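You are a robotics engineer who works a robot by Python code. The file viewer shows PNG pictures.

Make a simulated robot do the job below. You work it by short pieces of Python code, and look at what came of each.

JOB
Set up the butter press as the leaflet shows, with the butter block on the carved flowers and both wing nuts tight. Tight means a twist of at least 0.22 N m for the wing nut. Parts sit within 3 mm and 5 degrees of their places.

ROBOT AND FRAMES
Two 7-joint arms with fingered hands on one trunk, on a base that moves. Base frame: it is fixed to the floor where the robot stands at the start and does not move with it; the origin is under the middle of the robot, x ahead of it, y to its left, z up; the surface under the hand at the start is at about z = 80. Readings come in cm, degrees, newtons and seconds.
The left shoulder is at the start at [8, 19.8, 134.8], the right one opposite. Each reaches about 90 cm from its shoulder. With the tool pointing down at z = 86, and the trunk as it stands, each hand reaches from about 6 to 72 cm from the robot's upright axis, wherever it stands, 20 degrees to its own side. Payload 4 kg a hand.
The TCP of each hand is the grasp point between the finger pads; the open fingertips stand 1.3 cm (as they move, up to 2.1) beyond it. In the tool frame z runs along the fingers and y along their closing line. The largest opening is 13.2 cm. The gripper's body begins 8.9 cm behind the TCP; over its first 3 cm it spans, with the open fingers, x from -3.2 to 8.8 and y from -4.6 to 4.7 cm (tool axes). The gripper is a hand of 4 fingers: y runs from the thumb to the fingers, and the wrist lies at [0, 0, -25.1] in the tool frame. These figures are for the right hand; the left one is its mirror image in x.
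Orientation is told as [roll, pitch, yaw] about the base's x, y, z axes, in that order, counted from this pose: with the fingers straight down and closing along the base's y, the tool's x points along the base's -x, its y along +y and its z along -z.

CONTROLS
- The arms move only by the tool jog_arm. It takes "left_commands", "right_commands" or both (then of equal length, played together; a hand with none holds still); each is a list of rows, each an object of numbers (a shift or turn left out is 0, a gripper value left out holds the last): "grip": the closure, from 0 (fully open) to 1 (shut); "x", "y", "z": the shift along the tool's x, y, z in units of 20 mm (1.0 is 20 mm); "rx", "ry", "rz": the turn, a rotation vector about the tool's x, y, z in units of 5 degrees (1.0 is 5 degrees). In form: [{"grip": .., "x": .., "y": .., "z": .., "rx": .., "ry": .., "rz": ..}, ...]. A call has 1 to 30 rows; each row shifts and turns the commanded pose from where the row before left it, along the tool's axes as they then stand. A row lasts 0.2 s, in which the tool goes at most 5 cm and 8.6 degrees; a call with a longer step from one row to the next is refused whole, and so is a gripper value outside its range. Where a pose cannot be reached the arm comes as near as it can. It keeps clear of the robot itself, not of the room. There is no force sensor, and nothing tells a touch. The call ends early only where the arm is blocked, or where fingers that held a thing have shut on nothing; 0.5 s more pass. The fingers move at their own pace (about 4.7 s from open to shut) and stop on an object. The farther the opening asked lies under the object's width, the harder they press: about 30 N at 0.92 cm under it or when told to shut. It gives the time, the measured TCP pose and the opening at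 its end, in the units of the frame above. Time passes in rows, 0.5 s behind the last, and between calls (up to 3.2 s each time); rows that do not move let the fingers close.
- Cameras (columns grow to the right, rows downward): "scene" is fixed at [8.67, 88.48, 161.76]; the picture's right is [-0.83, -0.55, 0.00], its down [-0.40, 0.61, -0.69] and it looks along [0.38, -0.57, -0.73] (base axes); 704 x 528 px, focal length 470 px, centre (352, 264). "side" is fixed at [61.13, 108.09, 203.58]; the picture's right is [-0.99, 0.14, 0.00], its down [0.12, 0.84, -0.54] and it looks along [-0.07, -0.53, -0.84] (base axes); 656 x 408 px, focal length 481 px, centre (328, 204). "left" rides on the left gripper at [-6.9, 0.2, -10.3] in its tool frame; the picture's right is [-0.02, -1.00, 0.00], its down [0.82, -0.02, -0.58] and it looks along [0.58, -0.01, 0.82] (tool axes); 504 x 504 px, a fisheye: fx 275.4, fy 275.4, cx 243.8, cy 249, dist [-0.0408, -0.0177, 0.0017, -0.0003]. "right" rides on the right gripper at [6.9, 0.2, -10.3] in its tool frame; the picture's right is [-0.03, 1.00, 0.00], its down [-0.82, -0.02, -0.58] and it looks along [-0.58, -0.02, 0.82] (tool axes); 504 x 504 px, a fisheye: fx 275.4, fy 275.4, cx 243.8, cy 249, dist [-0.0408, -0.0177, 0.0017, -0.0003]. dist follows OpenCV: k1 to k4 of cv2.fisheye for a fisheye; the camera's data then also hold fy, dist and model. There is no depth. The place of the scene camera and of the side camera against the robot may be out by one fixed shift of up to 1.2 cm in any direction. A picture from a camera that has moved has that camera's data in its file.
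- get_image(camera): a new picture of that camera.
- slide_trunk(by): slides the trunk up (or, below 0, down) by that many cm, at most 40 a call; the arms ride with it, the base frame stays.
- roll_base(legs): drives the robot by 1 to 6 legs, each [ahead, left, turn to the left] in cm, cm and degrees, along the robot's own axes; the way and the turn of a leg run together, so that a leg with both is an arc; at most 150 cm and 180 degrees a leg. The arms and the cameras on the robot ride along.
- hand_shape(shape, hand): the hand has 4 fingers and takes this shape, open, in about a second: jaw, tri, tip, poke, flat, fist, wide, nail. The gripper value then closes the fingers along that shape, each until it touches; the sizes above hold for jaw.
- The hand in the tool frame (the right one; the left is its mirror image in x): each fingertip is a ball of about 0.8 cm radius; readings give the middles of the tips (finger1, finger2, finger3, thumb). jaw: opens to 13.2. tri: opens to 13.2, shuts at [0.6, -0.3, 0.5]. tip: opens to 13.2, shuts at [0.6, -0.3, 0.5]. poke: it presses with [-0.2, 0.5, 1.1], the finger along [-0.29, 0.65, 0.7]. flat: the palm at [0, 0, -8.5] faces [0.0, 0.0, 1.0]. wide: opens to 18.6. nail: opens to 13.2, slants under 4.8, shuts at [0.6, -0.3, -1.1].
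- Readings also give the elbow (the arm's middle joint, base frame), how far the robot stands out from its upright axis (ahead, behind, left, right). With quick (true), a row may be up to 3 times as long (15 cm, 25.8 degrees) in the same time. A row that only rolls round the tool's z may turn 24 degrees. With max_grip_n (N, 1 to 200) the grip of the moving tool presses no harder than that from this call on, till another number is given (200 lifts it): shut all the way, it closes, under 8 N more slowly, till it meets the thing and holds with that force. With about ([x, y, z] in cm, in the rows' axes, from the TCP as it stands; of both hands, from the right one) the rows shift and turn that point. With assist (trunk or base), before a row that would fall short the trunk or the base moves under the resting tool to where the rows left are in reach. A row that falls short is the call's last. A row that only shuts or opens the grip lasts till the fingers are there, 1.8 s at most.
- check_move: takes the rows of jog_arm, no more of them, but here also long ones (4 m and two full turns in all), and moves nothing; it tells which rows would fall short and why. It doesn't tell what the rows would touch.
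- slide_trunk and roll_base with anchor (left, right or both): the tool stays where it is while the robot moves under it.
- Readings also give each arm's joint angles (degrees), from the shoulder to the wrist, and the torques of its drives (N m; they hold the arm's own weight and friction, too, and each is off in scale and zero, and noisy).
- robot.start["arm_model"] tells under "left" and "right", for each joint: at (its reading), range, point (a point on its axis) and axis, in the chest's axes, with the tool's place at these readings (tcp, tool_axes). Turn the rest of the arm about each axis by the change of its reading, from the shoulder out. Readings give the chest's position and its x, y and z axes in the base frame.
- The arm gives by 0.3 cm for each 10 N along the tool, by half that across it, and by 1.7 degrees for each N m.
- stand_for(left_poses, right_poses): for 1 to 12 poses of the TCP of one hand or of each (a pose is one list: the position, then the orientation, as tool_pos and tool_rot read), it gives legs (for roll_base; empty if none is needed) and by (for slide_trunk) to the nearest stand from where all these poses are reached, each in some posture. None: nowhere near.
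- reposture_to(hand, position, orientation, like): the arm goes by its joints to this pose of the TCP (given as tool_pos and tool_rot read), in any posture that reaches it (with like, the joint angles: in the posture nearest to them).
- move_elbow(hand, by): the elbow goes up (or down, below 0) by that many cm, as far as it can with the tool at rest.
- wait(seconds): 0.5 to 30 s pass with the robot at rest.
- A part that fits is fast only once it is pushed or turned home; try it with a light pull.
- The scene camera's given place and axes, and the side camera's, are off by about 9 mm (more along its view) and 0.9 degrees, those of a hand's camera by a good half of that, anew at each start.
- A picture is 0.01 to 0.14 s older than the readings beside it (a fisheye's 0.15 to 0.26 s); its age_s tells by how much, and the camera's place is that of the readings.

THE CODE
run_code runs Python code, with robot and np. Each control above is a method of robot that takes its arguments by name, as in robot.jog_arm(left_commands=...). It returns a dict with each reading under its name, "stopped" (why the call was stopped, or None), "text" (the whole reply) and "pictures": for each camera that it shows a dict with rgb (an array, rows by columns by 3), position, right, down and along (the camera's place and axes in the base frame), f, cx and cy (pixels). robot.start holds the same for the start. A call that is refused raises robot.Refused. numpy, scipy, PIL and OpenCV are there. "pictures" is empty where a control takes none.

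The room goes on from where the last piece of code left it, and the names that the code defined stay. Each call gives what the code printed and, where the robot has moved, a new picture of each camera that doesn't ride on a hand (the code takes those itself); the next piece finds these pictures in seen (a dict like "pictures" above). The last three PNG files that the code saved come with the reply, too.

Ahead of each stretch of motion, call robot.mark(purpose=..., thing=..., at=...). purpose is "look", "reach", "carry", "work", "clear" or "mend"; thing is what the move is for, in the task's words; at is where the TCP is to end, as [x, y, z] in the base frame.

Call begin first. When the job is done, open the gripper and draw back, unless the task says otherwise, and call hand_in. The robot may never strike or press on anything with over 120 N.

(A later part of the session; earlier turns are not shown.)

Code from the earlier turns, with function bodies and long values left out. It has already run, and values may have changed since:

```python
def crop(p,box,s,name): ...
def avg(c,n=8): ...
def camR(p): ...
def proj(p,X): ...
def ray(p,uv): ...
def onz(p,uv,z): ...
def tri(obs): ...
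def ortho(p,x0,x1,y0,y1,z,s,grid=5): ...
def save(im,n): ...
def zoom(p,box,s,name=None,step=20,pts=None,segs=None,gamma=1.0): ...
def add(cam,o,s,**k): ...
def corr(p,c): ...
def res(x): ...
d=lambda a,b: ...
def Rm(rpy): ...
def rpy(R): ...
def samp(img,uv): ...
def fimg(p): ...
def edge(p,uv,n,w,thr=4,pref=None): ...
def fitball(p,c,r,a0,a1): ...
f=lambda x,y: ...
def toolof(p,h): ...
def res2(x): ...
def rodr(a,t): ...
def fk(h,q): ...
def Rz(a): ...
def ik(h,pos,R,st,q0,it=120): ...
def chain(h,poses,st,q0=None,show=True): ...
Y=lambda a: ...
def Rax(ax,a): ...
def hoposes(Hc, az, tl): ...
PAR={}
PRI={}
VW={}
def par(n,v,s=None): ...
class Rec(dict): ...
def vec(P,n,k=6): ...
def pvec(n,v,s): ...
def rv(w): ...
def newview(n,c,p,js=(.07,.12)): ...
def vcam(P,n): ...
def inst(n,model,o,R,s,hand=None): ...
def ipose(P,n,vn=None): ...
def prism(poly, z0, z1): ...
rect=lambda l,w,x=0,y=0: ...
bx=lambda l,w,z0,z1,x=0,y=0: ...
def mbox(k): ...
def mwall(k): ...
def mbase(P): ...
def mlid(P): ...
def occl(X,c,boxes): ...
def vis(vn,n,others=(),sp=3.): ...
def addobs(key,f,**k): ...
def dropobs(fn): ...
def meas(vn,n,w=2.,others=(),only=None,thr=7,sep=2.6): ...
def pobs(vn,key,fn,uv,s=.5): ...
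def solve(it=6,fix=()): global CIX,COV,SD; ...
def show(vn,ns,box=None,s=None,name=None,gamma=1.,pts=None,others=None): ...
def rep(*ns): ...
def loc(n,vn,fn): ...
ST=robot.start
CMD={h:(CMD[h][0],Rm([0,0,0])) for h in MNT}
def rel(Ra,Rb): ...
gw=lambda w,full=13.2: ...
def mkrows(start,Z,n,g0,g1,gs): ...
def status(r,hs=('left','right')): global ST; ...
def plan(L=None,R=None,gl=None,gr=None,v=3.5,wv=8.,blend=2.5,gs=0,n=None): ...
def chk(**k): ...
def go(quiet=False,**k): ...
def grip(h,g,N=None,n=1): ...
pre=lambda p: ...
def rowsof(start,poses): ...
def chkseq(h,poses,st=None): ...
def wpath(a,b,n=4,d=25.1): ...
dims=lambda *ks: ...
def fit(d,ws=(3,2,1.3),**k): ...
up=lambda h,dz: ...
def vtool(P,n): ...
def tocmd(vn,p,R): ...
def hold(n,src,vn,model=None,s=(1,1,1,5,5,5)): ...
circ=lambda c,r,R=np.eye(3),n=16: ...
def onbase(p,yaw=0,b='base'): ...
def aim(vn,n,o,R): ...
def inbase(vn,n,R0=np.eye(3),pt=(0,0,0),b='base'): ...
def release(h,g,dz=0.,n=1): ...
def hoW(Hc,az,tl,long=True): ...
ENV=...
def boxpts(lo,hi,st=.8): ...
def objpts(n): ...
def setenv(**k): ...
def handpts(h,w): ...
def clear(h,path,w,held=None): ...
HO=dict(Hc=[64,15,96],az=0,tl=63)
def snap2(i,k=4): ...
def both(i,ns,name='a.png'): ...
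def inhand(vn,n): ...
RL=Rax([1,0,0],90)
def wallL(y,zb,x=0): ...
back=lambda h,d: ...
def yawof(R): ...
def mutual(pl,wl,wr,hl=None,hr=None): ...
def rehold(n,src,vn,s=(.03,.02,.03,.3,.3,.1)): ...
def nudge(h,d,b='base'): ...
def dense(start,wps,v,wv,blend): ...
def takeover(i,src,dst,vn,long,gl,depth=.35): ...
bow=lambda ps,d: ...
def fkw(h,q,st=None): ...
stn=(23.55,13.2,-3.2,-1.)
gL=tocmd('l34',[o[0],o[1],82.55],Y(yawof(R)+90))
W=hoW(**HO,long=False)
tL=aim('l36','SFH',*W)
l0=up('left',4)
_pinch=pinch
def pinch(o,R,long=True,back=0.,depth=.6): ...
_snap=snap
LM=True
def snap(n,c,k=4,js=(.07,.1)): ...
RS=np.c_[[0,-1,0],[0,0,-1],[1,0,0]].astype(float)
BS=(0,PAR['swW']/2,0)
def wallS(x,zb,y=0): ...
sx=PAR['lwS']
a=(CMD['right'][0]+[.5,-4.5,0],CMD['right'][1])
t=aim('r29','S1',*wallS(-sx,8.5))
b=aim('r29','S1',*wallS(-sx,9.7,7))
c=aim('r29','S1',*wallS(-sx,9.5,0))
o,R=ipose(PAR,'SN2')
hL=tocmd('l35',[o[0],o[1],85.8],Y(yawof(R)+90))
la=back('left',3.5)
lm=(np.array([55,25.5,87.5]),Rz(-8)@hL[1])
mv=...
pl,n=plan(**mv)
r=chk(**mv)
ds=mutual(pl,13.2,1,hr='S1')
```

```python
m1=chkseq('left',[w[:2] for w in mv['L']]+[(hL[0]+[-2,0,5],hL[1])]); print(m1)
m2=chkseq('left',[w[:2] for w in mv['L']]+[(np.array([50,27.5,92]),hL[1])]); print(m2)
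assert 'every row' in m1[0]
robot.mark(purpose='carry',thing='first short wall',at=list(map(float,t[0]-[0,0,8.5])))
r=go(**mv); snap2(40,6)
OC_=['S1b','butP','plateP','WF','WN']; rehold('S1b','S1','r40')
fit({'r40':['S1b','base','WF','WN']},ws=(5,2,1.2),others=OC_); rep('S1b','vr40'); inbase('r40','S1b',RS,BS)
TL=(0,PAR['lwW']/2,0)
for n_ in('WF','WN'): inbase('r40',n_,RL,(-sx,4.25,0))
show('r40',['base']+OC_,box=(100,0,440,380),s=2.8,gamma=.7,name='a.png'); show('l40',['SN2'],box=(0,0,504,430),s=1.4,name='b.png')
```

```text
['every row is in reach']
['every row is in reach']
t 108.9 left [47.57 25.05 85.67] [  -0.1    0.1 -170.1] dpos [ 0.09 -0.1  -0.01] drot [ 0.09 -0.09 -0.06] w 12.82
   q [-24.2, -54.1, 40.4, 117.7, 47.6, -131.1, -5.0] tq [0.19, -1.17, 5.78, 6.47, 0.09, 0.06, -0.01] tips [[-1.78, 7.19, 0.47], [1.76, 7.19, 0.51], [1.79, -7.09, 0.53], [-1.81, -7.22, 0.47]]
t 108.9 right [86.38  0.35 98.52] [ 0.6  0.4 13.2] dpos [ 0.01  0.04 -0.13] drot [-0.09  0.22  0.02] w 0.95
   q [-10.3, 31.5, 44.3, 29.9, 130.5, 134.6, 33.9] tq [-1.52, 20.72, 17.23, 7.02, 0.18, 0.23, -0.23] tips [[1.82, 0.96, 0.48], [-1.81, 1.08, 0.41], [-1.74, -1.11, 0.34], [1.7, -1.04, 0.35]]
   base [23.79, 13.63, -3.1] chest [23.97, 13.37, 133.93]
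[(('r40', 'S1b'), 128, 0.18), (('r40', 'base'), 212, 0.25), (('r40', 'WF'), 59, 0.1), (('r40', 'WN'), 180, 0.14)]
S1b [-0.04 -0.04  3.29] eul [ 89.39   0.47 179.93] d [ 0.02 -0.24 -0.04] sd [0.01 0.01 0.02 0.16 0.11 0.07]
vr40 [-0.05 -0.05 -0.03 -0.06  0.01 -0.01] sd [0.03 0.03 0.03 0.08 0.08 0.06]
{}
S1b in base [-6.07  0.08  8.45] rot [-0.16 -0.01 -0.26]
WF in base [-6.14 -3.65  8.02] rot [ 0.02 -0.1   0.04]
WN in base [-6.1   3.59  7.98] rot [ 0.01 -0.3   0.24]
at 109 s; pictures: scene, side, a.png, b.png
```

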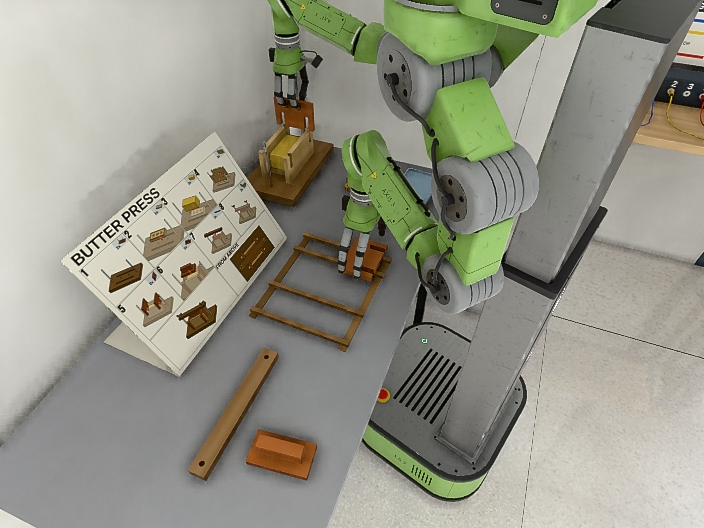

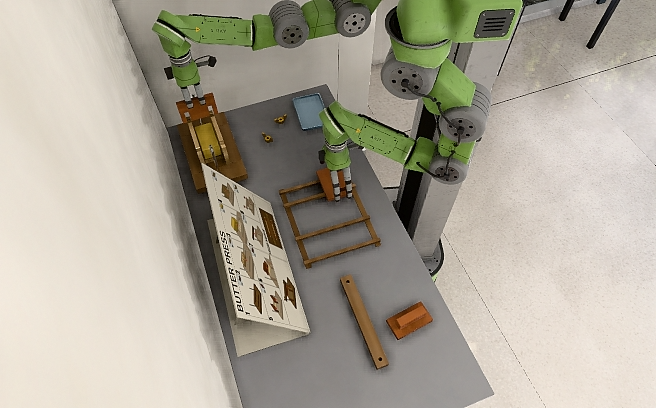

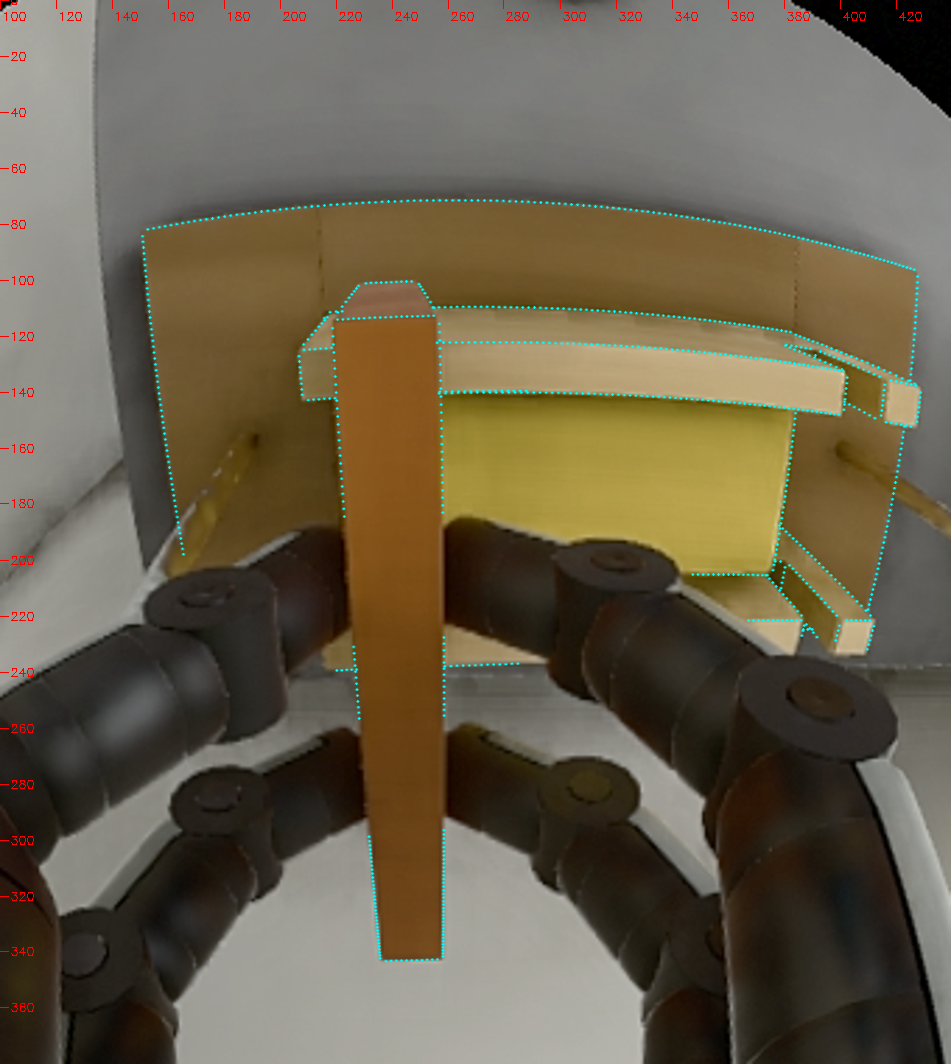

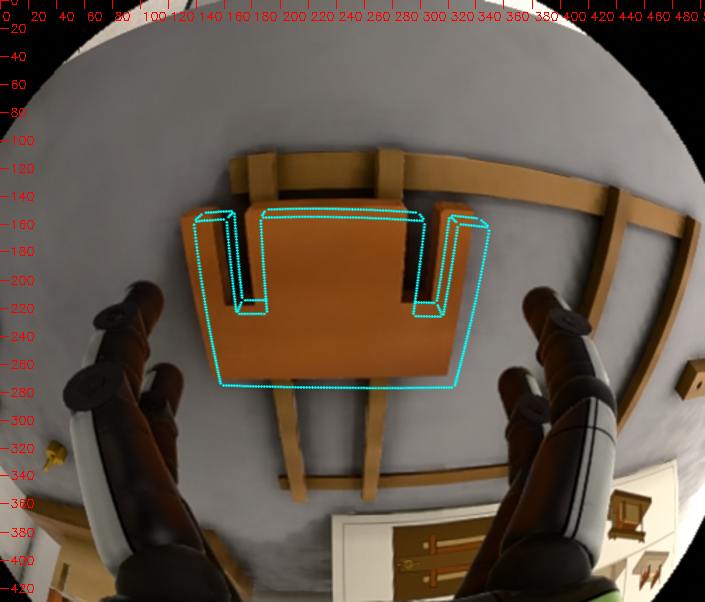

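```python
q=vcam(PAR,'l40'); Cn=onz(q,np.array([[181,217],[472,210],[447,375],[210,379]])/1.4,82.65); dv=Cn[1]+Cn[2]-Cn[0]-Cn[3]
inst('SN3',mwall('sw'),[*Cn.mean(0)[:2],82.05],Rz(np.degrees(np.arctan2(dv[1],dv[0]))),[5,5,.03,.03,.03,10]); fit({'l40':['SN3']},ws=(4,2,1.2)); rep('SN3','vl40')
r=go(R=[nudge('right',[-.04,-.09,-.15]),nudge('right',[-.04,-.09,-1.25])],v=.3,blend=1); snap2(41,6)
rehold('S1c','S1b','r41',s=(.05,.05,.1,.5,.5,.2)); OC_[0]='S1c'
fit({'r41':['S1c','base','WN']},ws=(5,2,1.2),others=OC_); rep('S1c','vr41'); inbase('r41','S1c',RS,BS)
fit({'l41':['SN3']},ws=(4,2,1.2)); rep('SN3','vl41')
show('r41',['base']+OC_,box=(100,0,460,380),s=2.4,gamma=.7,name='a.png')
```

```text
[(('l40', 'SN3'), 371, 0.18)]
SN3 [47.31 24.34 82.02] eul [  0.     0.   101.73] d [-0.    0.   -0.26] sd [0.08 0.08 0.03 0.03 0.03 0.15]
vl40 [-0.   -0.    0.17  0.01 -0.02  0.  ] sd [0.07 0.07 0.04 0.09 0.09 0.1 ]
{}
t 110.5 right [86.45  0.43 97.25] [ 0.7  0.4 13.4] dpos [-0.02  0.13 -0.15] drot [-0.19  0.23 -0.18] w 0.95
   q [-10.4, 31.6, 42.1, 30.8, 131.9, 132.5, 35.4] tq [-1.85, 22.09, 17.54, 7.3, 0.31, 0.1, -0.13] tips [[1.82, 0.96, 0.48], [-1.81, 1.08, 0.41], [-1.74, -1.11, 0.34], [1.7, -1.04, 0.35]]
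   base [23.79, 13.63, -3.1] chest [23.97, 13.35, 133.93]
[(('r41', 'S1c'), 125, 0.18), (('r41', 'base'), 215, 0.17), (('r41', 'WN'), 191, 0.14)]
S1c [-0.05 -0.04  3.29] eul [ 89.37   0.52 179.91] d [ 0.01 -0.04 -0.02] sd [0.02 0.02 0.03 0.18 0.12 0.1 ]
vr41 [-0.01 -0.05 -0.02 -0.05  0.   -0.06] sd [0.03 0.03 0.03 0.08 0.08 0.06]
{}
S1c in base [-6.06 -0.05  7.2 ] rot [-0.14 -0.09 -0.18]
[(('l41', 'SN3'), 225, 0.25)]
SN3 [47.36 24.31 82.02] eul [  0.     0.   101.61] d [-0.    0.   -0.37] sd [0.07 0.07 0.03 0.03 0.03 0.13]
vl41 [-0.05  0.02 -0.02  0.02  0.02  0.06] sd [0.05 0.05 0.04 0.1  0.1  0.09]
{}
at 111 s; pictures: scene, side, a.png
```

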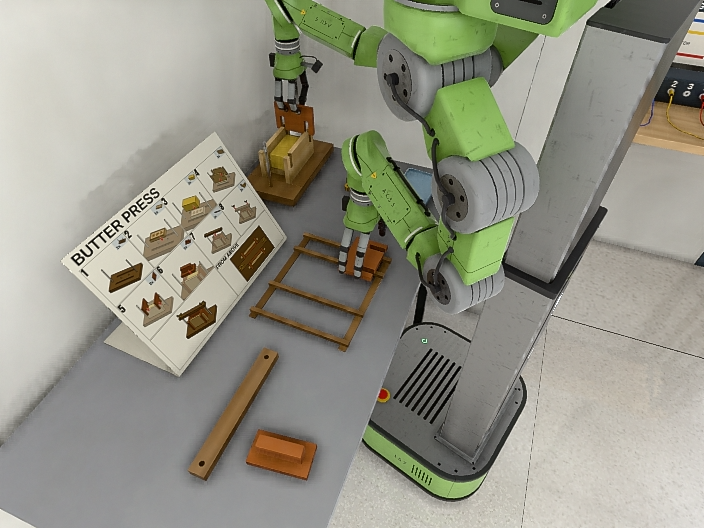

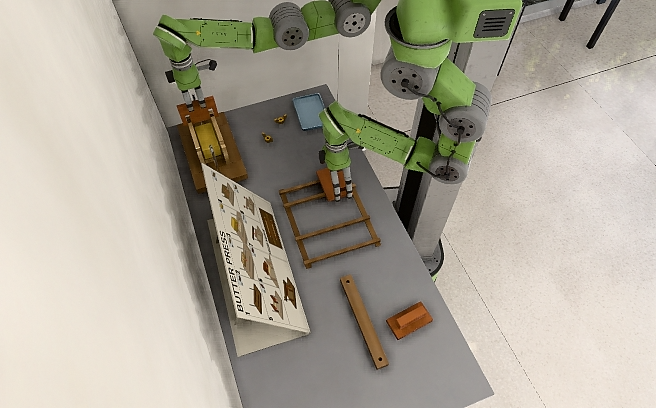

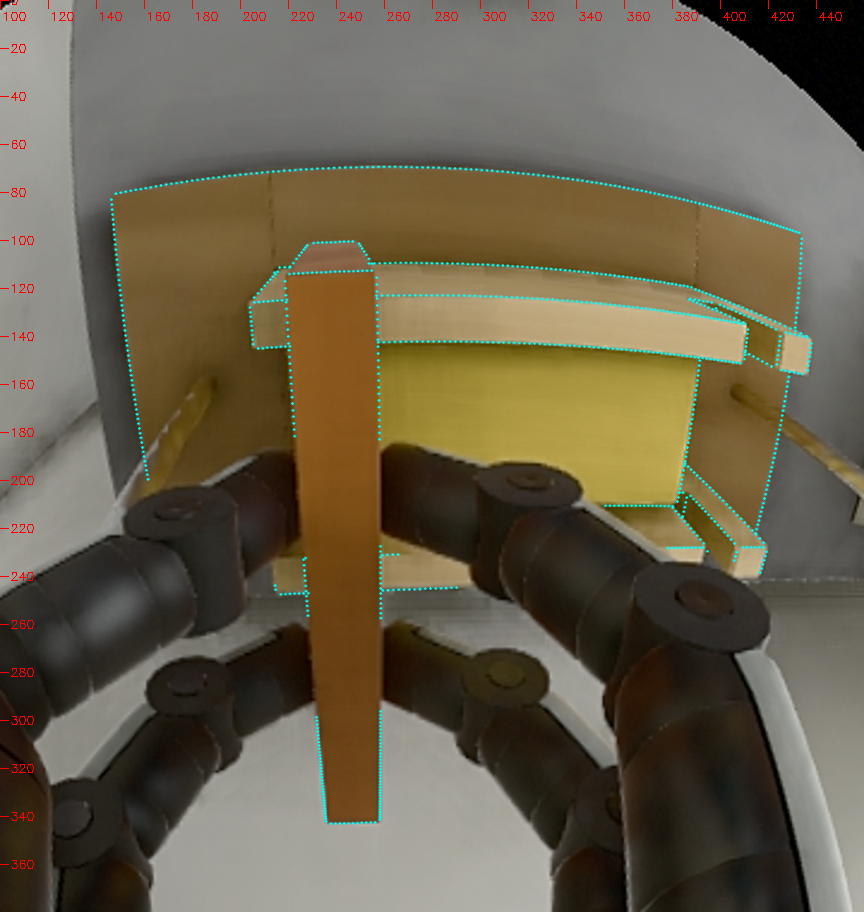

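```python
o,R=ipose(PAR,'SN3'); gL=tocmd('l41',[o[0],o[1],82.55],Y(yawof(R)+90))
r=go(L=[(gL[0]+[0,0,2.4],gL[1]),gL],R=[nudge('right',[-.03,.02,-2.8])],gl=gw(12.4,18.6),gs=.6,v=.9,blend=1.5); snap2(42,6)
fit({'r42':['S1c','base','WN']},ws=(5,2,1.2),others=OC_); rep('S1c','vr42'); p,w=inbase('r42','S1c',RS,BS); inbase('r42','S1c',RS)
for n_ in('WF','WN'): inbase('r42',n_,RL,(-sx,4.25,0)); inbase('r42',n_,RL,(-sx,.25,0))
VW['l42']['mask'][:330,115:375]=0; fit({'l42':['SN3']},ws=(5,2,1.2)); inhand('l42','SN3'); rep('vl42')
show('r42',['base']+OC_,box=(40,0,500,400),s=2,gamma=.7,name='a.png'); show('l42',['SN3'],box=(0,50,504,400),s=1.4,name='b.png')
```

```text
t 112.1 left [47.4  24.59 82.65] [   0.     0.3 -168.4] dpos [0.1  0.12 0.13] drot [ 0.15  0.05 -0.11] w 12.24
   q [-26.3, -51.6, 35.7, 115.2, 42.4, -122.8, -6.4] tq [0.02, -0.87, 5.24, 6.35, -0.04, 0.1, -0.02] tips [[-1.74, 6.87, 0.42], [1.74, 7.05, 0.67], [1.84, -6.95, 0.56], [-1.84, -6.96, 0.53]]
t 112.1 right [86.44  0.43 94.52] [ 0.7  0.4 13.2] dpos [-0.02  0.17 -0.08] drot [-0.19  0.22  0.02] w 0.94
   q [-10.4, 31.5, 37.9, 32.4, 134.9, 127.9, 38.3] tq [-1.42, 20.99, 17.24, 7.24, 0.19, 0.19, -0.25] tips [[1.82, 0.96, 0.48], [-1.81, 1.08, 0.41], [-1.74, -1.11, 0.34], [1.7, -1.04, 0.35]]
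   base [23.79, 13.63, -3.1] chest [23.96, 13.35, 133.93]
[(('r42', 'S1c'), 116, 0.23), (('r42', 'base'), 233, 0.21), (('r42', 'WN'), 227, 0.14)]
S1c [-0.05 -0.04  3.29] eul [ 89.41   0.5  179.86] d [-0.03 -0.03 -0.07] sd [0.01 0.01 0.02 0.14 0.09 0.08]
vr42 [-0.   -0.04 -0.06 -0.06  0.01  0.  ] sd [0.02 0.03 0.03 0.07 0.08 0.06]
{}
S1c in base [-6.07 -0.06  4.41] rot [-0.13 -0.09 -0.23]
S1c in base [-6.08 -0.05  8.4 ] rot [-0.13 -0.09 -0.23]
WF in base [-6.14 -3.65  8.02] rot [ 0.02 -0.1   0.05]
WF in base [-6.13 -3.65  4.02] rot [ 0.02 -0.1   0.05]
WN in base [-6.11  3.59  7.97] rot [ 0.04 -0.38  0.28]
WN in base [-6.08  3.59  3.97] rot [ 0.04 -0.38  0.28]
[(('l42', 'SN3'), 264, 0.21)]
SN3 in tool [0.01 0.09 0.7 ] axes [[0.005, -1.0, 0.001], [-1.0, -0.005, -0.004], [0.004, -0.001, -1.0]]
vl42 [-0.02 -0.08  0.06 -0.02 -0.02  0.12] sd [0.04 0.04 0.03 0.09 0.1  0.08]
{}
at 112 s; pictures: scene, side, a.png, b.png
```

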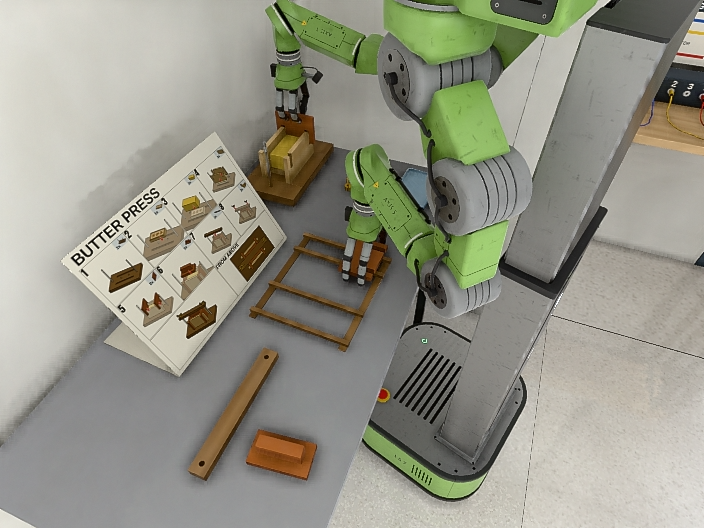

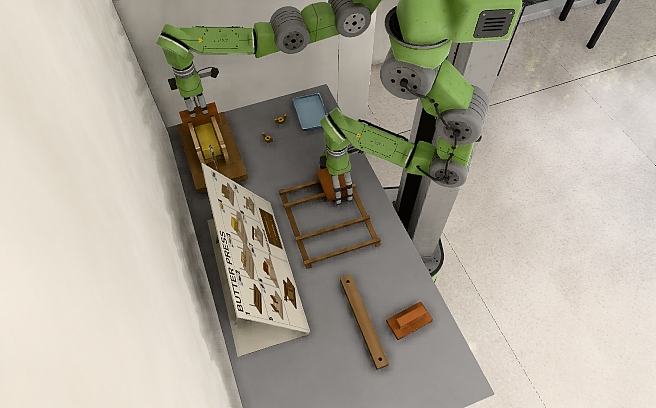

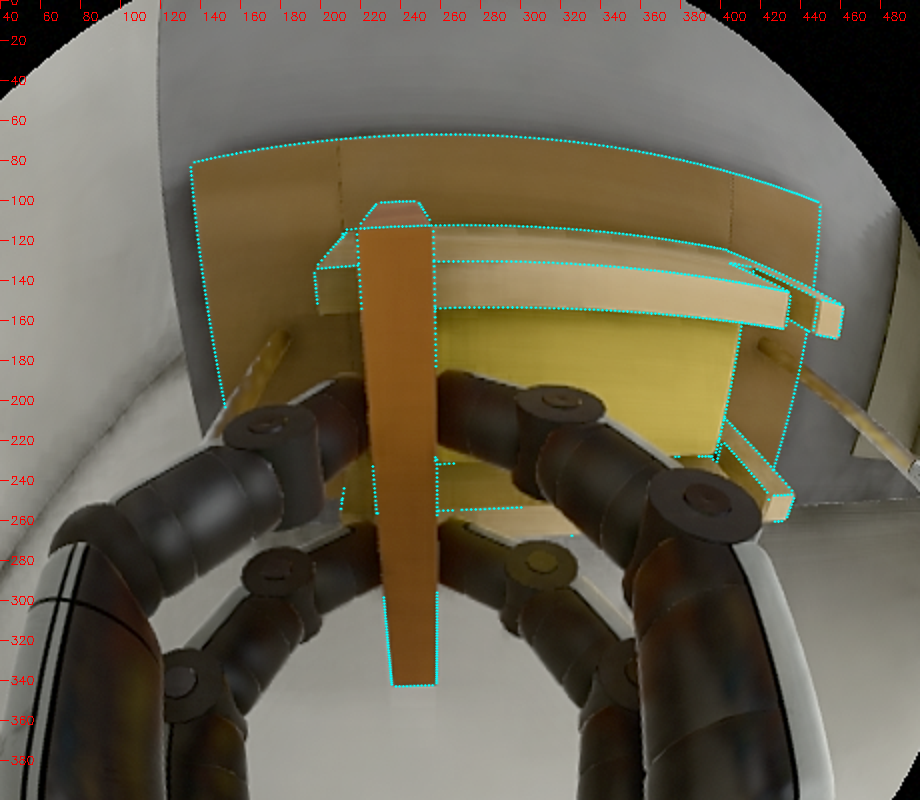

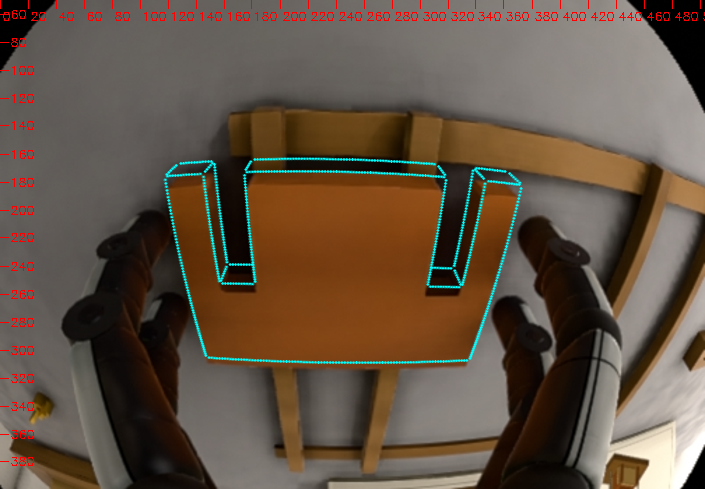

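```python
dropobs(lambda k:k[0] in('l42','l41'))
robot.mark(purpose='work',thing='first short wall, into the slots',at=list(map(float,nudge('right',[0,0,-4.5])[0])))
r=go(L=[CMD['left']],R=[nudge('right',[-.03,.03,-.1]),nudge('right',[-.03,.03,-1.1])],gl=1,v=.25,blend=1); snap2(43,6)
rehold('S1d','S1c','r43',s=(.05,.05,.1,.5,.5,.2)); OC_[0]='S1d'
fit({'r43':['S1d','base']},ws=(5,2,1.2),others=OC_); rep('S1d','vr43'); p,w=inbase('r43','S1d',RS,BS)
if p[2]<3.55:
    r=go(R=[nudge('right',[0,0,-p[2]+.3]),(*nudge('right',[0,0,-p[2]-.25]),2)],v=.7,blend=1); snap('r44','right',6)
    rehold('S1e','S1d','r44',s=(.05,.05,.1,.5,.5,.2)); OC_[0]='S1e'
    fit({'r44':['S1e','base']},ws=(5,2,1.2),others=OC_); rep('S1e','vr44'); p,w=inbase('r44','S1e',RS,BS)
    show('r44',['base']+OC_,box=(40,0,500,400),s=2,gamma=.7,name='a.png')
show('l43',['SN3'],box=(0,50,504,400),s=1.4,name='b.png')
```

```text
t 113.6 left [47.41 24.6  82.68] [   0.     0.3 -168.4] dpos [0.11 0.13 0.16] drot [ 0.15  0.05 -0.11] w 10.82
   q [-26.3, -51.7, 35.8, 115.2, 42.4, -123.0, -6.3] tq [-0.59, -1.3, 5.41, 5.86, 0.02, 0.03, 0.07] tips [[-1.8, 5.97, 0.62], [1.82, 6.12, 0.69], [1.82, -6.1, 0.63], [-1.88, -6.24, 0.6]]
t 113.6 right [86.41  0.28 93.53] [ 0.7  0.4 13.2] dpos [-0.03  0.06  0.03] drot [-0.19  0.22  0.02] w 0.94
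   q [-10.3, 31.7, 36.2, 32.8, 136.0, 126.1, 39.4] tq [-1.56, 20.93, 17.13, 7.07, 0.13, 0.12, -0.18] tips [[1.82, 0.96, 0.48], [-1.81, 1.08, 0.41], [-1.74, -1.11, 0.34], [1.7, -1.04, 0.35]]
   base [23.79, 13.64, -3.1] chest [23.97, 13.36, 133.94]
[(('r43', 'S1d'), 114, 0.23), (('r43', 'base'), 240, 0.17)]
S1d [-0.05 -0.04  3.29] eul [ 89.47   0.47 179.8 ] d [-0.06  0.03 -0.06] sd [0.01 0.02 0.03 0.19 0.12 0.1 ]
vr43 [-0.04  0.01 -0.01  0.01  0.02  0.01] sd [0.03 0.04 0.04 0.09 0.09 0.08]
{}
S1d in base [-6.12 -0.03  3.45] rot [-0.11 -0.2  -0.11]
t 115.3 right [86.34  0.26 90.08] [ 0.7  0.2 13.2] dpos [-0.1   0.04  0.28] drot [-0.19  0.02  0.02] w 0.95
   q [-10.3, 32.9, 30.2, 33.5, 140.0, 119.4, 43.3] tq [-1.23, 19.51, 14.09, 5.47, 0.32, -0.03, -0.21] tips [[1.83, 0.98, 0.48], [-1.81, 1.08, 0.41], [-1.74, -1.11, 0.34], [1.82, -1.14, 0.45]]
   base [23.79, 13.63, -3.1] chest [23.67, 13.33, 133.95]
[(('r44', 'S1e'), 103, 0.26), (('r44', 'base'), 270, 0.21)]
S1e [-0.05 -0.04  3.28] eul [ 89.43   0.18 179.76] d [ 0.04  0.29 -0.05] sd [0.01 0.02 0.03 0.18 0.12 0.1 ]
vr44 [ 0.01 -0.   -0.07  0.01  0.01 -0.  ] sd [0.03 0.03 0.03 0.09 0.09 0.07]
{}
S1e in base [-6.15 -0.02 -0.05] rot [ 0.03 -0.19 -0.07]
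at 115 s; pictures: scene, side, a.png, b.png
```

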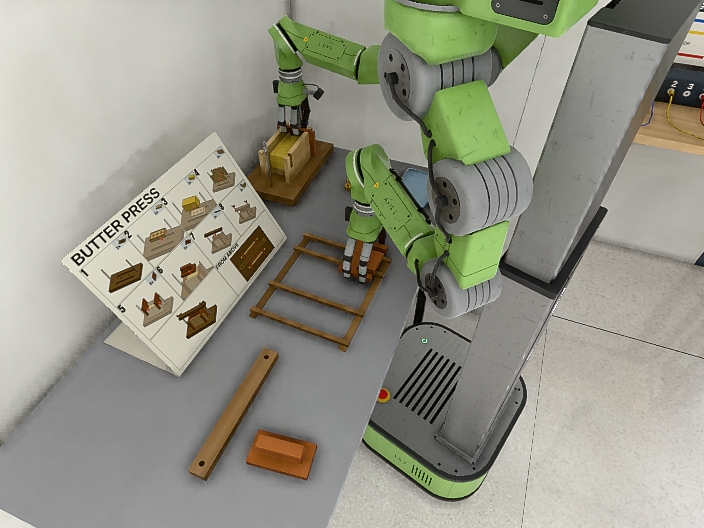

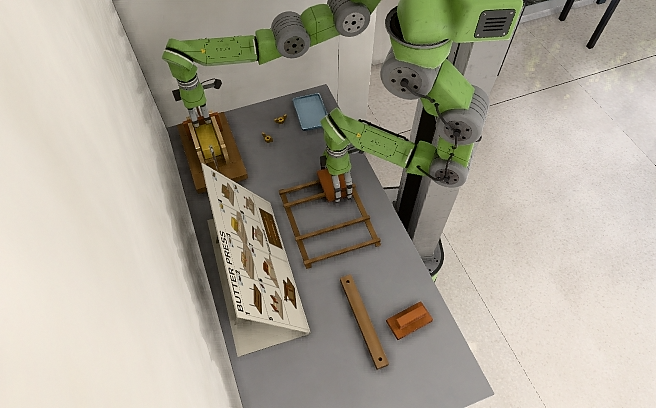

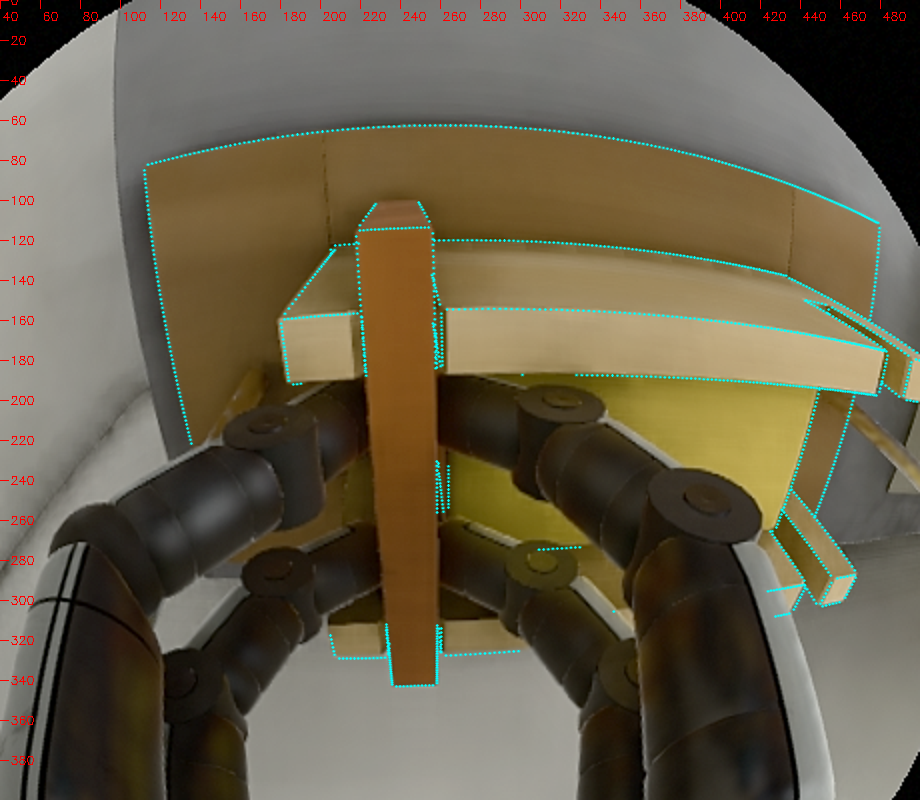

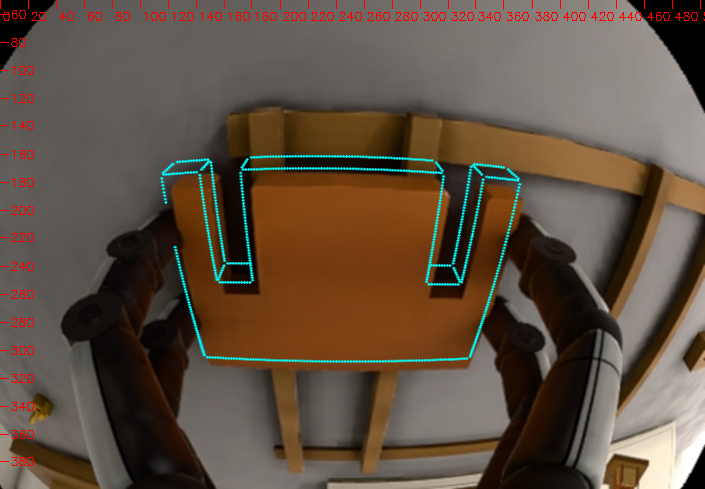

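```python
robot.mark(purpose='clear',thing='first short wall',at=list(map(float,up('right',8)[0])))
r=release('right',gw(2.2),.25); snap2(45)
inst('SR',mwall('sw'),*ipose(PAR,'S1e','r44'),[.2,.2,.2,1,1,1])
q=vcam(PAR,'l45'); Cn=onz(q,np.array([[172,186],[523,197],[470,369],[210,365]])/1.4+[0,50],82.65); dv=Cn[1]+Cn[2]-Cn[0]-Cn[3]
hold('SNH',(np.array([*Cn.mean(0)[:2],82.05]),Rz(np.degrees(np.arctan2(dv[1],dv[0])))),'l45',model=mwall('sw'),s=(.4,.4,.2,1,1,3)); fit({'l45':['SNH']},ws=(4,2,1.2)); rep('SNH')
setenv(press=['base','butP','WF','WN','SR']); ENV['rack']=boxpts((38,18,81.3),(64,52,81.4),1.)
W=hoW(**HO,long=False); tL=aim('l45','SNH',*W); a=up('right',8.5); l0=up('left',3.2); lm=(np.array([55.5,25.3,87.3]),Rz(-10)@CMD['left'][1])
mv=dict(L=[(*l0,2),lm]+bow(wpath(lm,tL,6),[0,0,.5]),R=[(*up('right',2),1.5),(*a,3)]+wpath(a,tocmd('r43',*pinch(*W,long=False,back=5.5))),gr=gw(3.4),gs=.4,wv=7.5)
pl,n=plan(**mv); clear('left',pl['left'][1],11.2,'SNH'); clear('left',pl['left'][1][4:],11.2,'SNH'); clear('right',pl['right'][1],2.2); r=chk(**mv); ds=mutual(pl,11.2,3.6,hl='SNH')
print(np.array([(p-CMD['right'][0])@ipose(PAR,'base')[1] for p,R in pl['right'][1][:14]]))
chain('left',[('',*p) for p in pl['left'][1][1::3]],stn,ST['left_joint angles'])
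```

```text
t 116.6 right [86.31  0.22 90.11] [ 0.7  0.3 13.2] dpos [-0.13 -0.    0.06] drot [-0.19  0.12  0.02] w 2.35
   q [-10.2, 32.5, 30.6, 33.6, 139.8, 119.8, 43.1] tq [-1.88, 20.55, 15.1, 5.62, 0.35, 0.3, -0.21] tips [[1.74, 1.95, 0.5], [-1.85, 1.86, 0.49], [-1.8, -1.9, 0.57], [1.8, -1.93, 0.48]]
   base [23.79, 13.63, -3.1] chest [23.93, 13.3, 133.98]
[(('l45', 'SNH'), 383, 0.15)]
SNH [ 0.47 -0.05  0.63] eul [-179.74   -0.38  -88.98] d [-0.25 -0.03  0.22] sd [0.02 0.02 0.02 0.18 0.17 0.1 ]
{}
left 22 rows, clearance {'leaflet': (6.6, 11), 'rods': (10.8, 22), 'press': (8.0, 15), 'rack': (-0.0, 1)}
left 18 rows, clearance {'leaflet': (6.6, 7), 'rods': (10.8, 18), 'press': (8.0, 11), 'rack': (2.5, 7)}
right 22 rows, clearance {'leaflet': (19.6, 16), 'rods': (0.9, 2), 'press': (-0.0, 1), 'rack': (21.6, 17)}
22 rows: every row is in reach
left fingertips at the last pose, as now bent (base frame): [[57.8, 15.9, 93.9], [57.8, 14.3, 97.1], [70.0, 14.5, 97.0], [70.0, 16.1, 93.7]]
right fingertips at the last pose, as now bent (base frame): [[62.1, 12.9, 104.3], [65.7, 12.9, 104.3], [65.7, 9.5, 102.6], [62.1, 9.5, 102.5]]
mutual [36.1, 35.9, 35.3, 33.8, 31.7, 30.1, 29.4, 28.9, 27.9, 26.3, 24.1, 21.6, 18.9, 16.2, 13.6, 11.3, 9.2, 7.6, 6.4, 5.5, 5.0, 4.9]
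[[-0.   -0.    0.12]
 [-0.   -0.    0.46]
 [-0.   -0.    1.05]
 [-0.   -0.    2.  ]
 [-0.   -0.    3.16]
 [-0.   -0.    4.46]
 [-0.   -0.    5.85]
 [ 0.2   0.24  7.09]
 [ 0.77  0.92  8.05]
 [ 1.71  2.04  8.73]
 [ 3.02  3.6   9.16]
 [ 4.46  5.32  9.51]
 [ 5.89  7.04  9.9 ]
 [ 7.31  8.77 10.34]]
l          [ -26  -53   37  116   44 -125   -5] err 0.0 j3 [ 21.  39. 124.] j4 [ 20.  39. 107.] wr [ 47.  25. 109.]
l          [ -17  -46   45  110   53 -139  -12] err 0.0 j3 [ 21.  37. 122.] j4 [ 24.  36. 106.] wr [ 53.  25. 112.]
l          [  -9  -38   42  107   62 -138  -33] err 0.0 j3 [ 23.  35. 121.] j4 [ 27.  34. 104.] wr [ 56.  27. 112.]
l          [  -3  -34   38  106   74 -135  -56] err 0.0 j3 [ 24.  33. 120.] j4 [ 29.  33. 104.] wr [ 58.  30. 111.]
l          [   3  -29   34  104   86 -134  -77] err 0.0 j3 [ 25.  33. 119.] j4 [ 30.  33. 103.] wr [ 60.  32. 110.]
l          [   8  -24   31  101   99 -133  -97] err 0.0 j3 [ 26.  32. 119.] j4 [ 32.  32. 102.] wr [ 62.  35. 109.]
l          [  13  -20   28   98  112 -134 -115] err 0.0 j3 [ 27.  32. 118.] j4 [ 33.  33. 102.] wr [ 63.  38. 107.]
at 117 s; pictures: scene, side
```

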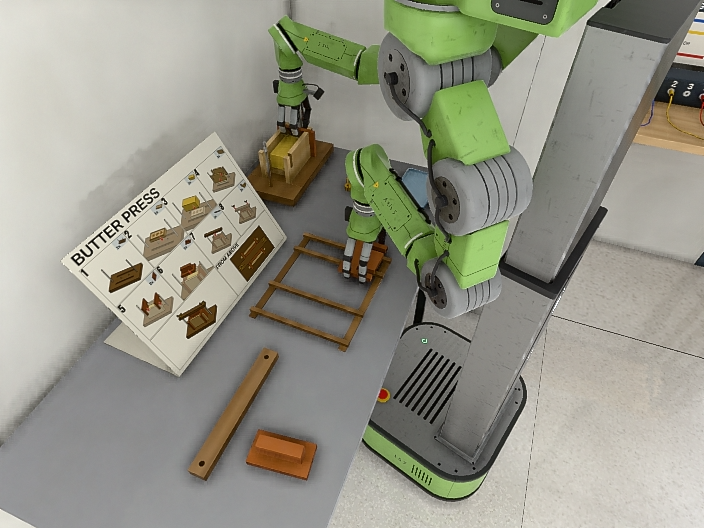

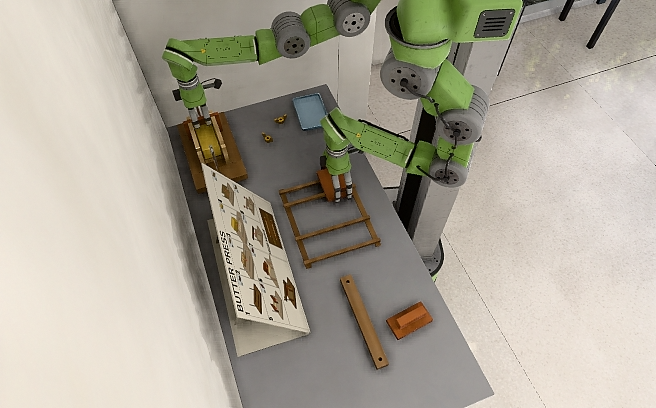

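```python
l0=up('left',4); lm=(lm[0]+[0,0,.8],lm[1]); mv['L']=[(*l0,2),lm]+bow(wpath(lm,tL,6),[0,0,.5]); r=chk(**mv); assert 'every row' in r['text']
robot.mark(purpose='reach',thing='second short wall, passed from the left hand to the right',at=list(map(float,pinch(*W,long=False)[0])))
r=go(**mv); snap2(46)
rehold('SNH2','SNH','l46',s=(.1,.1,.1,.5,.5,.5)); fit({'r46':['SNH2'],'l46':['SNH2']},ws=(4,2,1.2)); rep('SNH2','vr46','vl46'); inhand('r46','SNH2'); both(46,['SNH2'])
```

```text
22 rows: every row is in reach
left fingertips at the last pose, as now bent (base frame): [[57.8, 15.9, 93.9], [57.8, 14.3, 97.1], [70.0, 14.5, 97.0], [70.0, 16.1, 93.7]]
right fingertips at the last pose, as now bent (base frame): [[62.1, 12.9, 104.3], [65.7, 12.9, 104.3], [65.7, 9.5, 102.6], [62.1, 9.5, 102.5]]
t 121.4 left [63.95 15.61 95.55] [ 1.7 63.4 92.2] dpos [ 0.07 -0.11 -0.14] drot [-0.03 -0.12 -0.07] w 10.83
   q [13.5, -18.4, 27.9, 96.7, 116.1, -134.2, -119.0] tq [0.07, 6.1, 8.42, 6.62, 0.9, 1.01, -0.01] tips [[-1.8, 5.97, 0.62], [1.82, 6.12, 0.69], [1.82, -6.1, 0.63], [-1.88, -6.24, 0.6]]
t 121.4 right [ 63.92  10.87 103.95] [26.5 -0.3  0.2] dpos [-0.04 -0.12  0.09] drot [ 0.34  0.06 -0.29] w 3.36
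   q [-14.3, -30.5, 81.5, 74.6, 140.2, 158.5, 47.1] tq [-1.21, 8.92, 15.06, 5.68, 0.67, 0.42, -0.27] tips [[1.81, 2.57, 0.6], [-1.74, 2.54, 0.65], [-1.72, -2.5, 0.47], [1.83, -2.61, 0.56]]
   base [23.79, 13.63, -3.1] chest [23.8, 13.31, 133.76]
[(('r46', 'SNH2'), 101, 0.17), (('l46', 'SNH2'), 401, 0.28)]
SNH2 [ 0.48 -0.04  0.65] eul [-179.68   -0.41  -88.96] d [-0.03 -0.06  0.02] sd [0.02 0.02 0.02 0.14 0.17 0.09]
vr46 [ 0.03 -0.07  0.   -0.   -0.01 -0.01] sd [0.05 0.05 0.05 0.1  0.1  0.1 ]
vl46 [-0.03  0.07 -0.   -0.02 -0.    0.  ] sd [0.05 0.05 0.05 0.1  0.1  0.1 ]
{}
SNH2 in tool [-0.06 -0.02  9.13] axes [[-1.0, -0.008, 0.003], [0.003, 0.007, 1.0], [-0.008, 1.0, -0.007]]
at 121 s; pictures: scene, side, a.png
```

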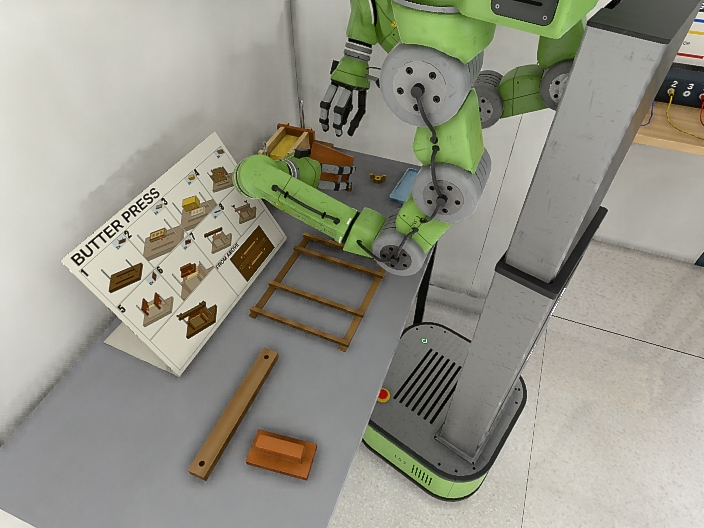

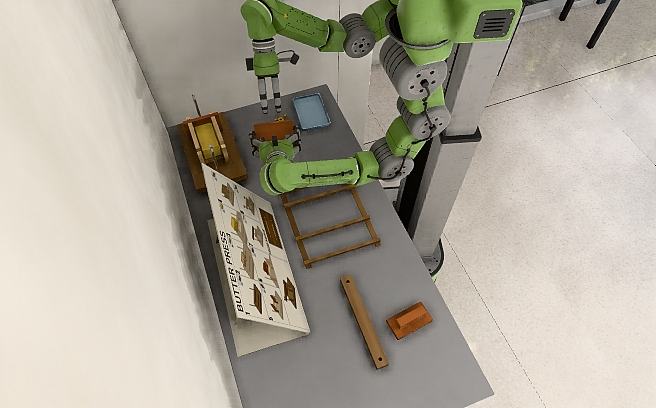

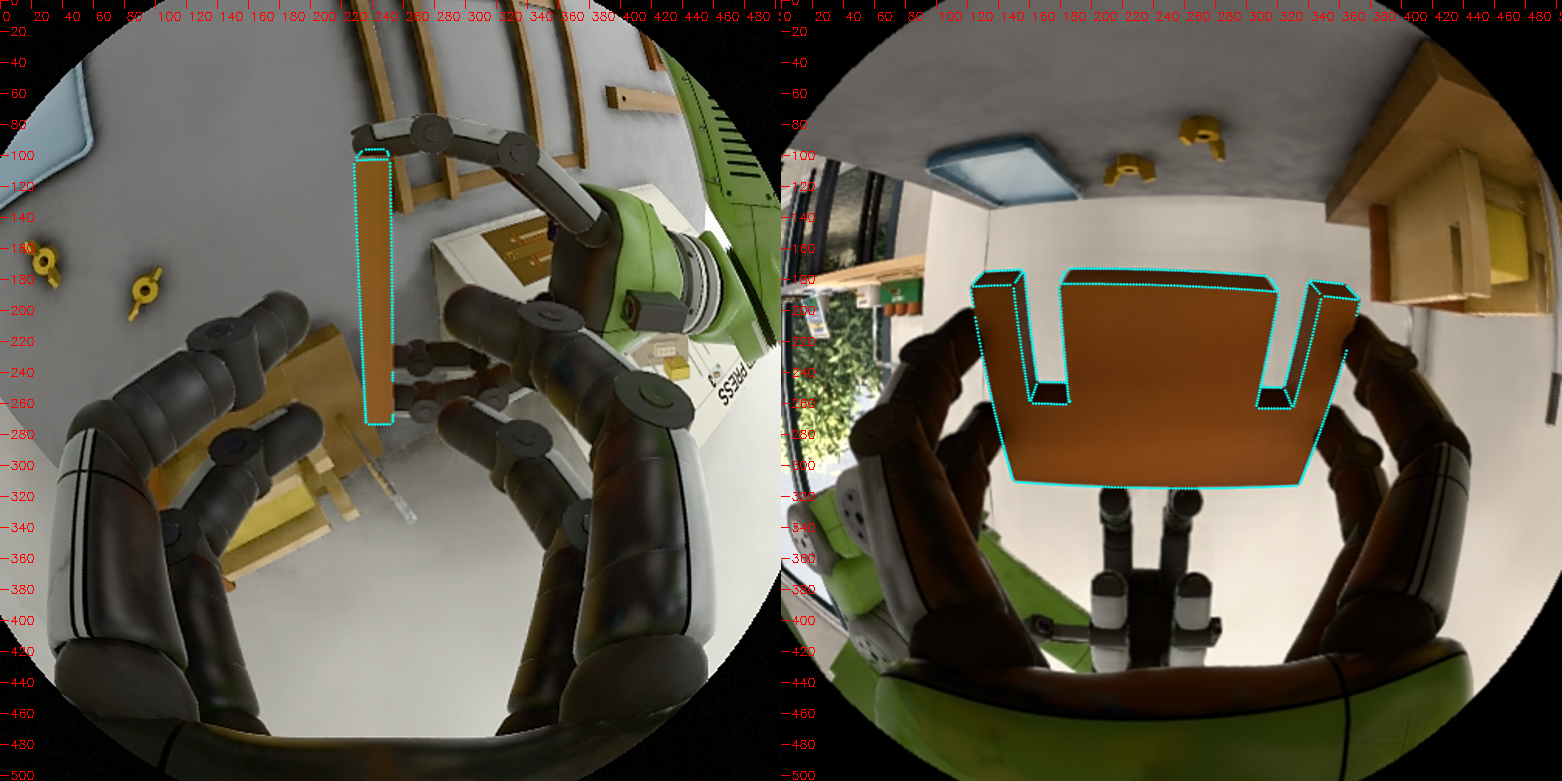

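```python
takeover(47,'SNH2','S2','r46',False,gw(13.2,18.6),depth=.5)
a=(CMD['right'][0]+[.5,-4,0.5],CMD['right'][1]); b=aim('r40','S2',*wallS(sx-.7,10,8)); c=aim('r40','S2',*wallS(sx,9.6,0)); t=aim('r40','S2',*wallS(sx,8.5,-.03))
o,R=ipose(PAR,'lid'); yl=yawof(R)-180; hL=tocmd('l45',[o[0],o[1],89],Y(yl)); la=back('left',3.5); lm=(np.array([60.5,44,89]),Y(-235))
mv=dict(L=[(*la,2.5)]+wpath(la,lm,4)+[([55,55,89],Y(-212)),([46,64,89],Y(-187)),hL],R=[(*a,2)]+wpath(a,b)+[c,(*t,1.5)],v=3.5,wv=8,gl=gw(4.2,18.6),gs=.22)
pl,n=plan(**mv); clear('left',pl['left'][1],13.2); clear('right',pl['right'][1],1,'S2'); r=chk(**mv); ds=mutual(pl,13.2,1,hr='S2')
chain('left',[('',*p) for p in pl['left'][1][1::2]],stn,ST['left_joint angles'])
```

```text
t 123.0 right [63.99 13.43 98.79] [27.1  0.2 -0.2] dpos [-0.06 -0.05 -0.01] drot [ 0.11  0.17 -0.15] w 2.51
   q [-18.2, -24.1, 64.4, 81.8, 149.5, 146.3, 59.4] tq [-0.78, 8.07, 14.01, 6.07, 0.89, 0.21, -0.17] tips [[1.78, 2.12, 0.49], [-1.74, 2.01, 0.47], [-1.69, -2.12, 0.51], [1.85, -2.16, 0.57]]
   base [23.79, 13.63, -3.1] chest [23.81, 13.32, 133.76]
[(('r47', 'SNH2'), 133, 0.21), (('l47', 'SNH2'), 376, 0.27)]
SNH2 in tool [ 0.03 -0.08  3.35] axes [[-1.0, 0.003, 0.001], [0.001, 0.001, 1.0], [0.003, 1.0, -0.001]]
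t 124.4 right [63.98 13.44 98.74] [27.1  0.1 -0.2] dpos [-0.07 -0.04 -0.06] drot [ 0.11  0.08 -0.2 ] w 0.84
   q [-18.2, -24.1, 64.3, 81.8, 149.6, 146.2, 59.5] tq [-0.93, 9.45, 14.44, 6.53, 0.81, 0.27, -0.18] tips [[1.82, 1.08, 0.55], [-1.81, 1.09, 0.43], [-1.77, -1.07, 0.41], [1.96, -1.17, 0.54]]
   base [23.79, 13.63, -3.1] chest [23.81, 13.32, 133.76]
t 125.8 left [63.93 15.58 95.72] [ 1.8 63.4 92.4] dpos [ 0.05 -0.14  0.03] drot [ 0.05 -0.12 -0.16] w 13.19
   q [13.5, -18.4, 28.0, 96.7, 116.0, -134.1, -118.8] tq [-0.12, 6.48, 8.21, 6.19, 0.85, 0.8, 0.0] tips [[-1.79, 7.39, 0.61], [1.77, 7.35, 0.57], [1.78, -7.38, 0.5], [-1.91, -7.44, 0.52]]
   base [23.79, 13.63, -3.1] chest [23.81, 13.32, 133.76]
[(('r48', 'S2'), 109, 0.22), (('l48', 'S2'), 398, 0.22)]
S2 [ 0.03 -0.01  3.1 ] eul [  89.43   -0.08 -179.91] d [ 0.66 -0.02  0.25] sd [0.01 0.01 0.03 0.15 0.1  0.1 ]
{}
left 25 rows, clearance {'leaflet': (0.5, 11), 'rods': (10.1, 1), 'press': (8.1, 1), 'rack': (5.5, 11)}
right 25 rows, clearance {'leaflet': (12.1, 22), 'rods': (3.1, 25), 'press': (0.5, 25), 'rack': (11.0, 1)}
25 rows: every row is in reach
left fingertips at the last pose, as now bent (base frame): [[35.3, 62.2, 88.3], [38.7, 63.4, 88.4], [33.7, 77.3, 88.3], [30.2, 76.2, 88.2]]
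right fingertips at the last pose, as now bent (base frame): [[81.6, 12.8, 98.0], [85.1, 13.7, 98.0], [85.6, 11.7, 98.1], [82.0, 10.8, 98.1]]
mutual [1.7, 1.9, 3.1, 4.6, 6.1, 7.9, 10.4, 13.5, 16.8, 20.4, 24.1, 28.0, 31.2, 34.3, 37.7, 40.9, 44.0, 47.2, 50.3, 53.4, 56.3, 59.0, 61.7, 63.4, 64.0]
l          [  15  -18   29   96  119 -137 -117] err 0.0 j3 [ 28.  31. 118.] j4 [ 34.  33. 102.] wr [ 64.  39. 107.]
l          [  19  -19   32   95  124 -146 -110] err 0.0 j3 [ 28.  31. 118.] j4 [ 35.  33. 103.] wr [ 64.  41. 109.]
l          [  21  -21   36   95  119 -156 -100] err 0.0 j3 [ 27.  31. 118.] j4 [ 34.  33. 103.] wr [ 63.  42. 110.]
l          [  22  -24   39   96  111 -164  -92] err 0.0 j3 [ 26.  30. 119.] j4 [ 34.  33. 103.] wr [ 62.  43. 111.]
l          [  24  -26   44   96   95 -164  -93] err 0.0 j3 [ 26.  30. 119.] j4 [ 34.  33. 104.] wr [ 61.  43. 113.]
l          [  26  -25   41  100   80 -163  -93] err 0.0 j3 [ 26.  30. 119.] j4 [ 34.  33. 104.] wr [ 61.  44. 114.]
l          [  34  -22   36  104   73 -163  -94] err 0.0 j3 [ 27.  29. 118.] j4 [ 34.  33. 103.] wr [ 59.  48. 114.]
l          [  47  -20   36  102   73 -163  -94] err 0.0 j3 [ 29.  29. 118.] j4 [ 35.  34. 103.] wr [ 55.  54. 114.]
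l          [  59  -18   35  100   73 -162  -94] err 0.0 j3 [ 30.  28. 118.] j4 [ 35.  35. 103.] wr [ 51.  59. 114.]
l          [  71  -14   35   97   72 -161  -93] err 0.0 j3 [ 31.  29. 118.] j4 [ 35.  37. 103.] wr [ 46.  64. 114.]
l          [  82  -11   34   94   70 -160  -91] err 0.0 j3 [ 32.  29. 118.] j4 [ 34.  39. 103.] wr [ 40.  67. 114.]
l          [  90   -8   33   91   69 -158  -89] err 0.0 j3 [ 33.  30. 117.] j4 [ 33.  41. 104.] wr [ 35.  70. 114.]
at 126 s; pictures: scene, side, a.png
```

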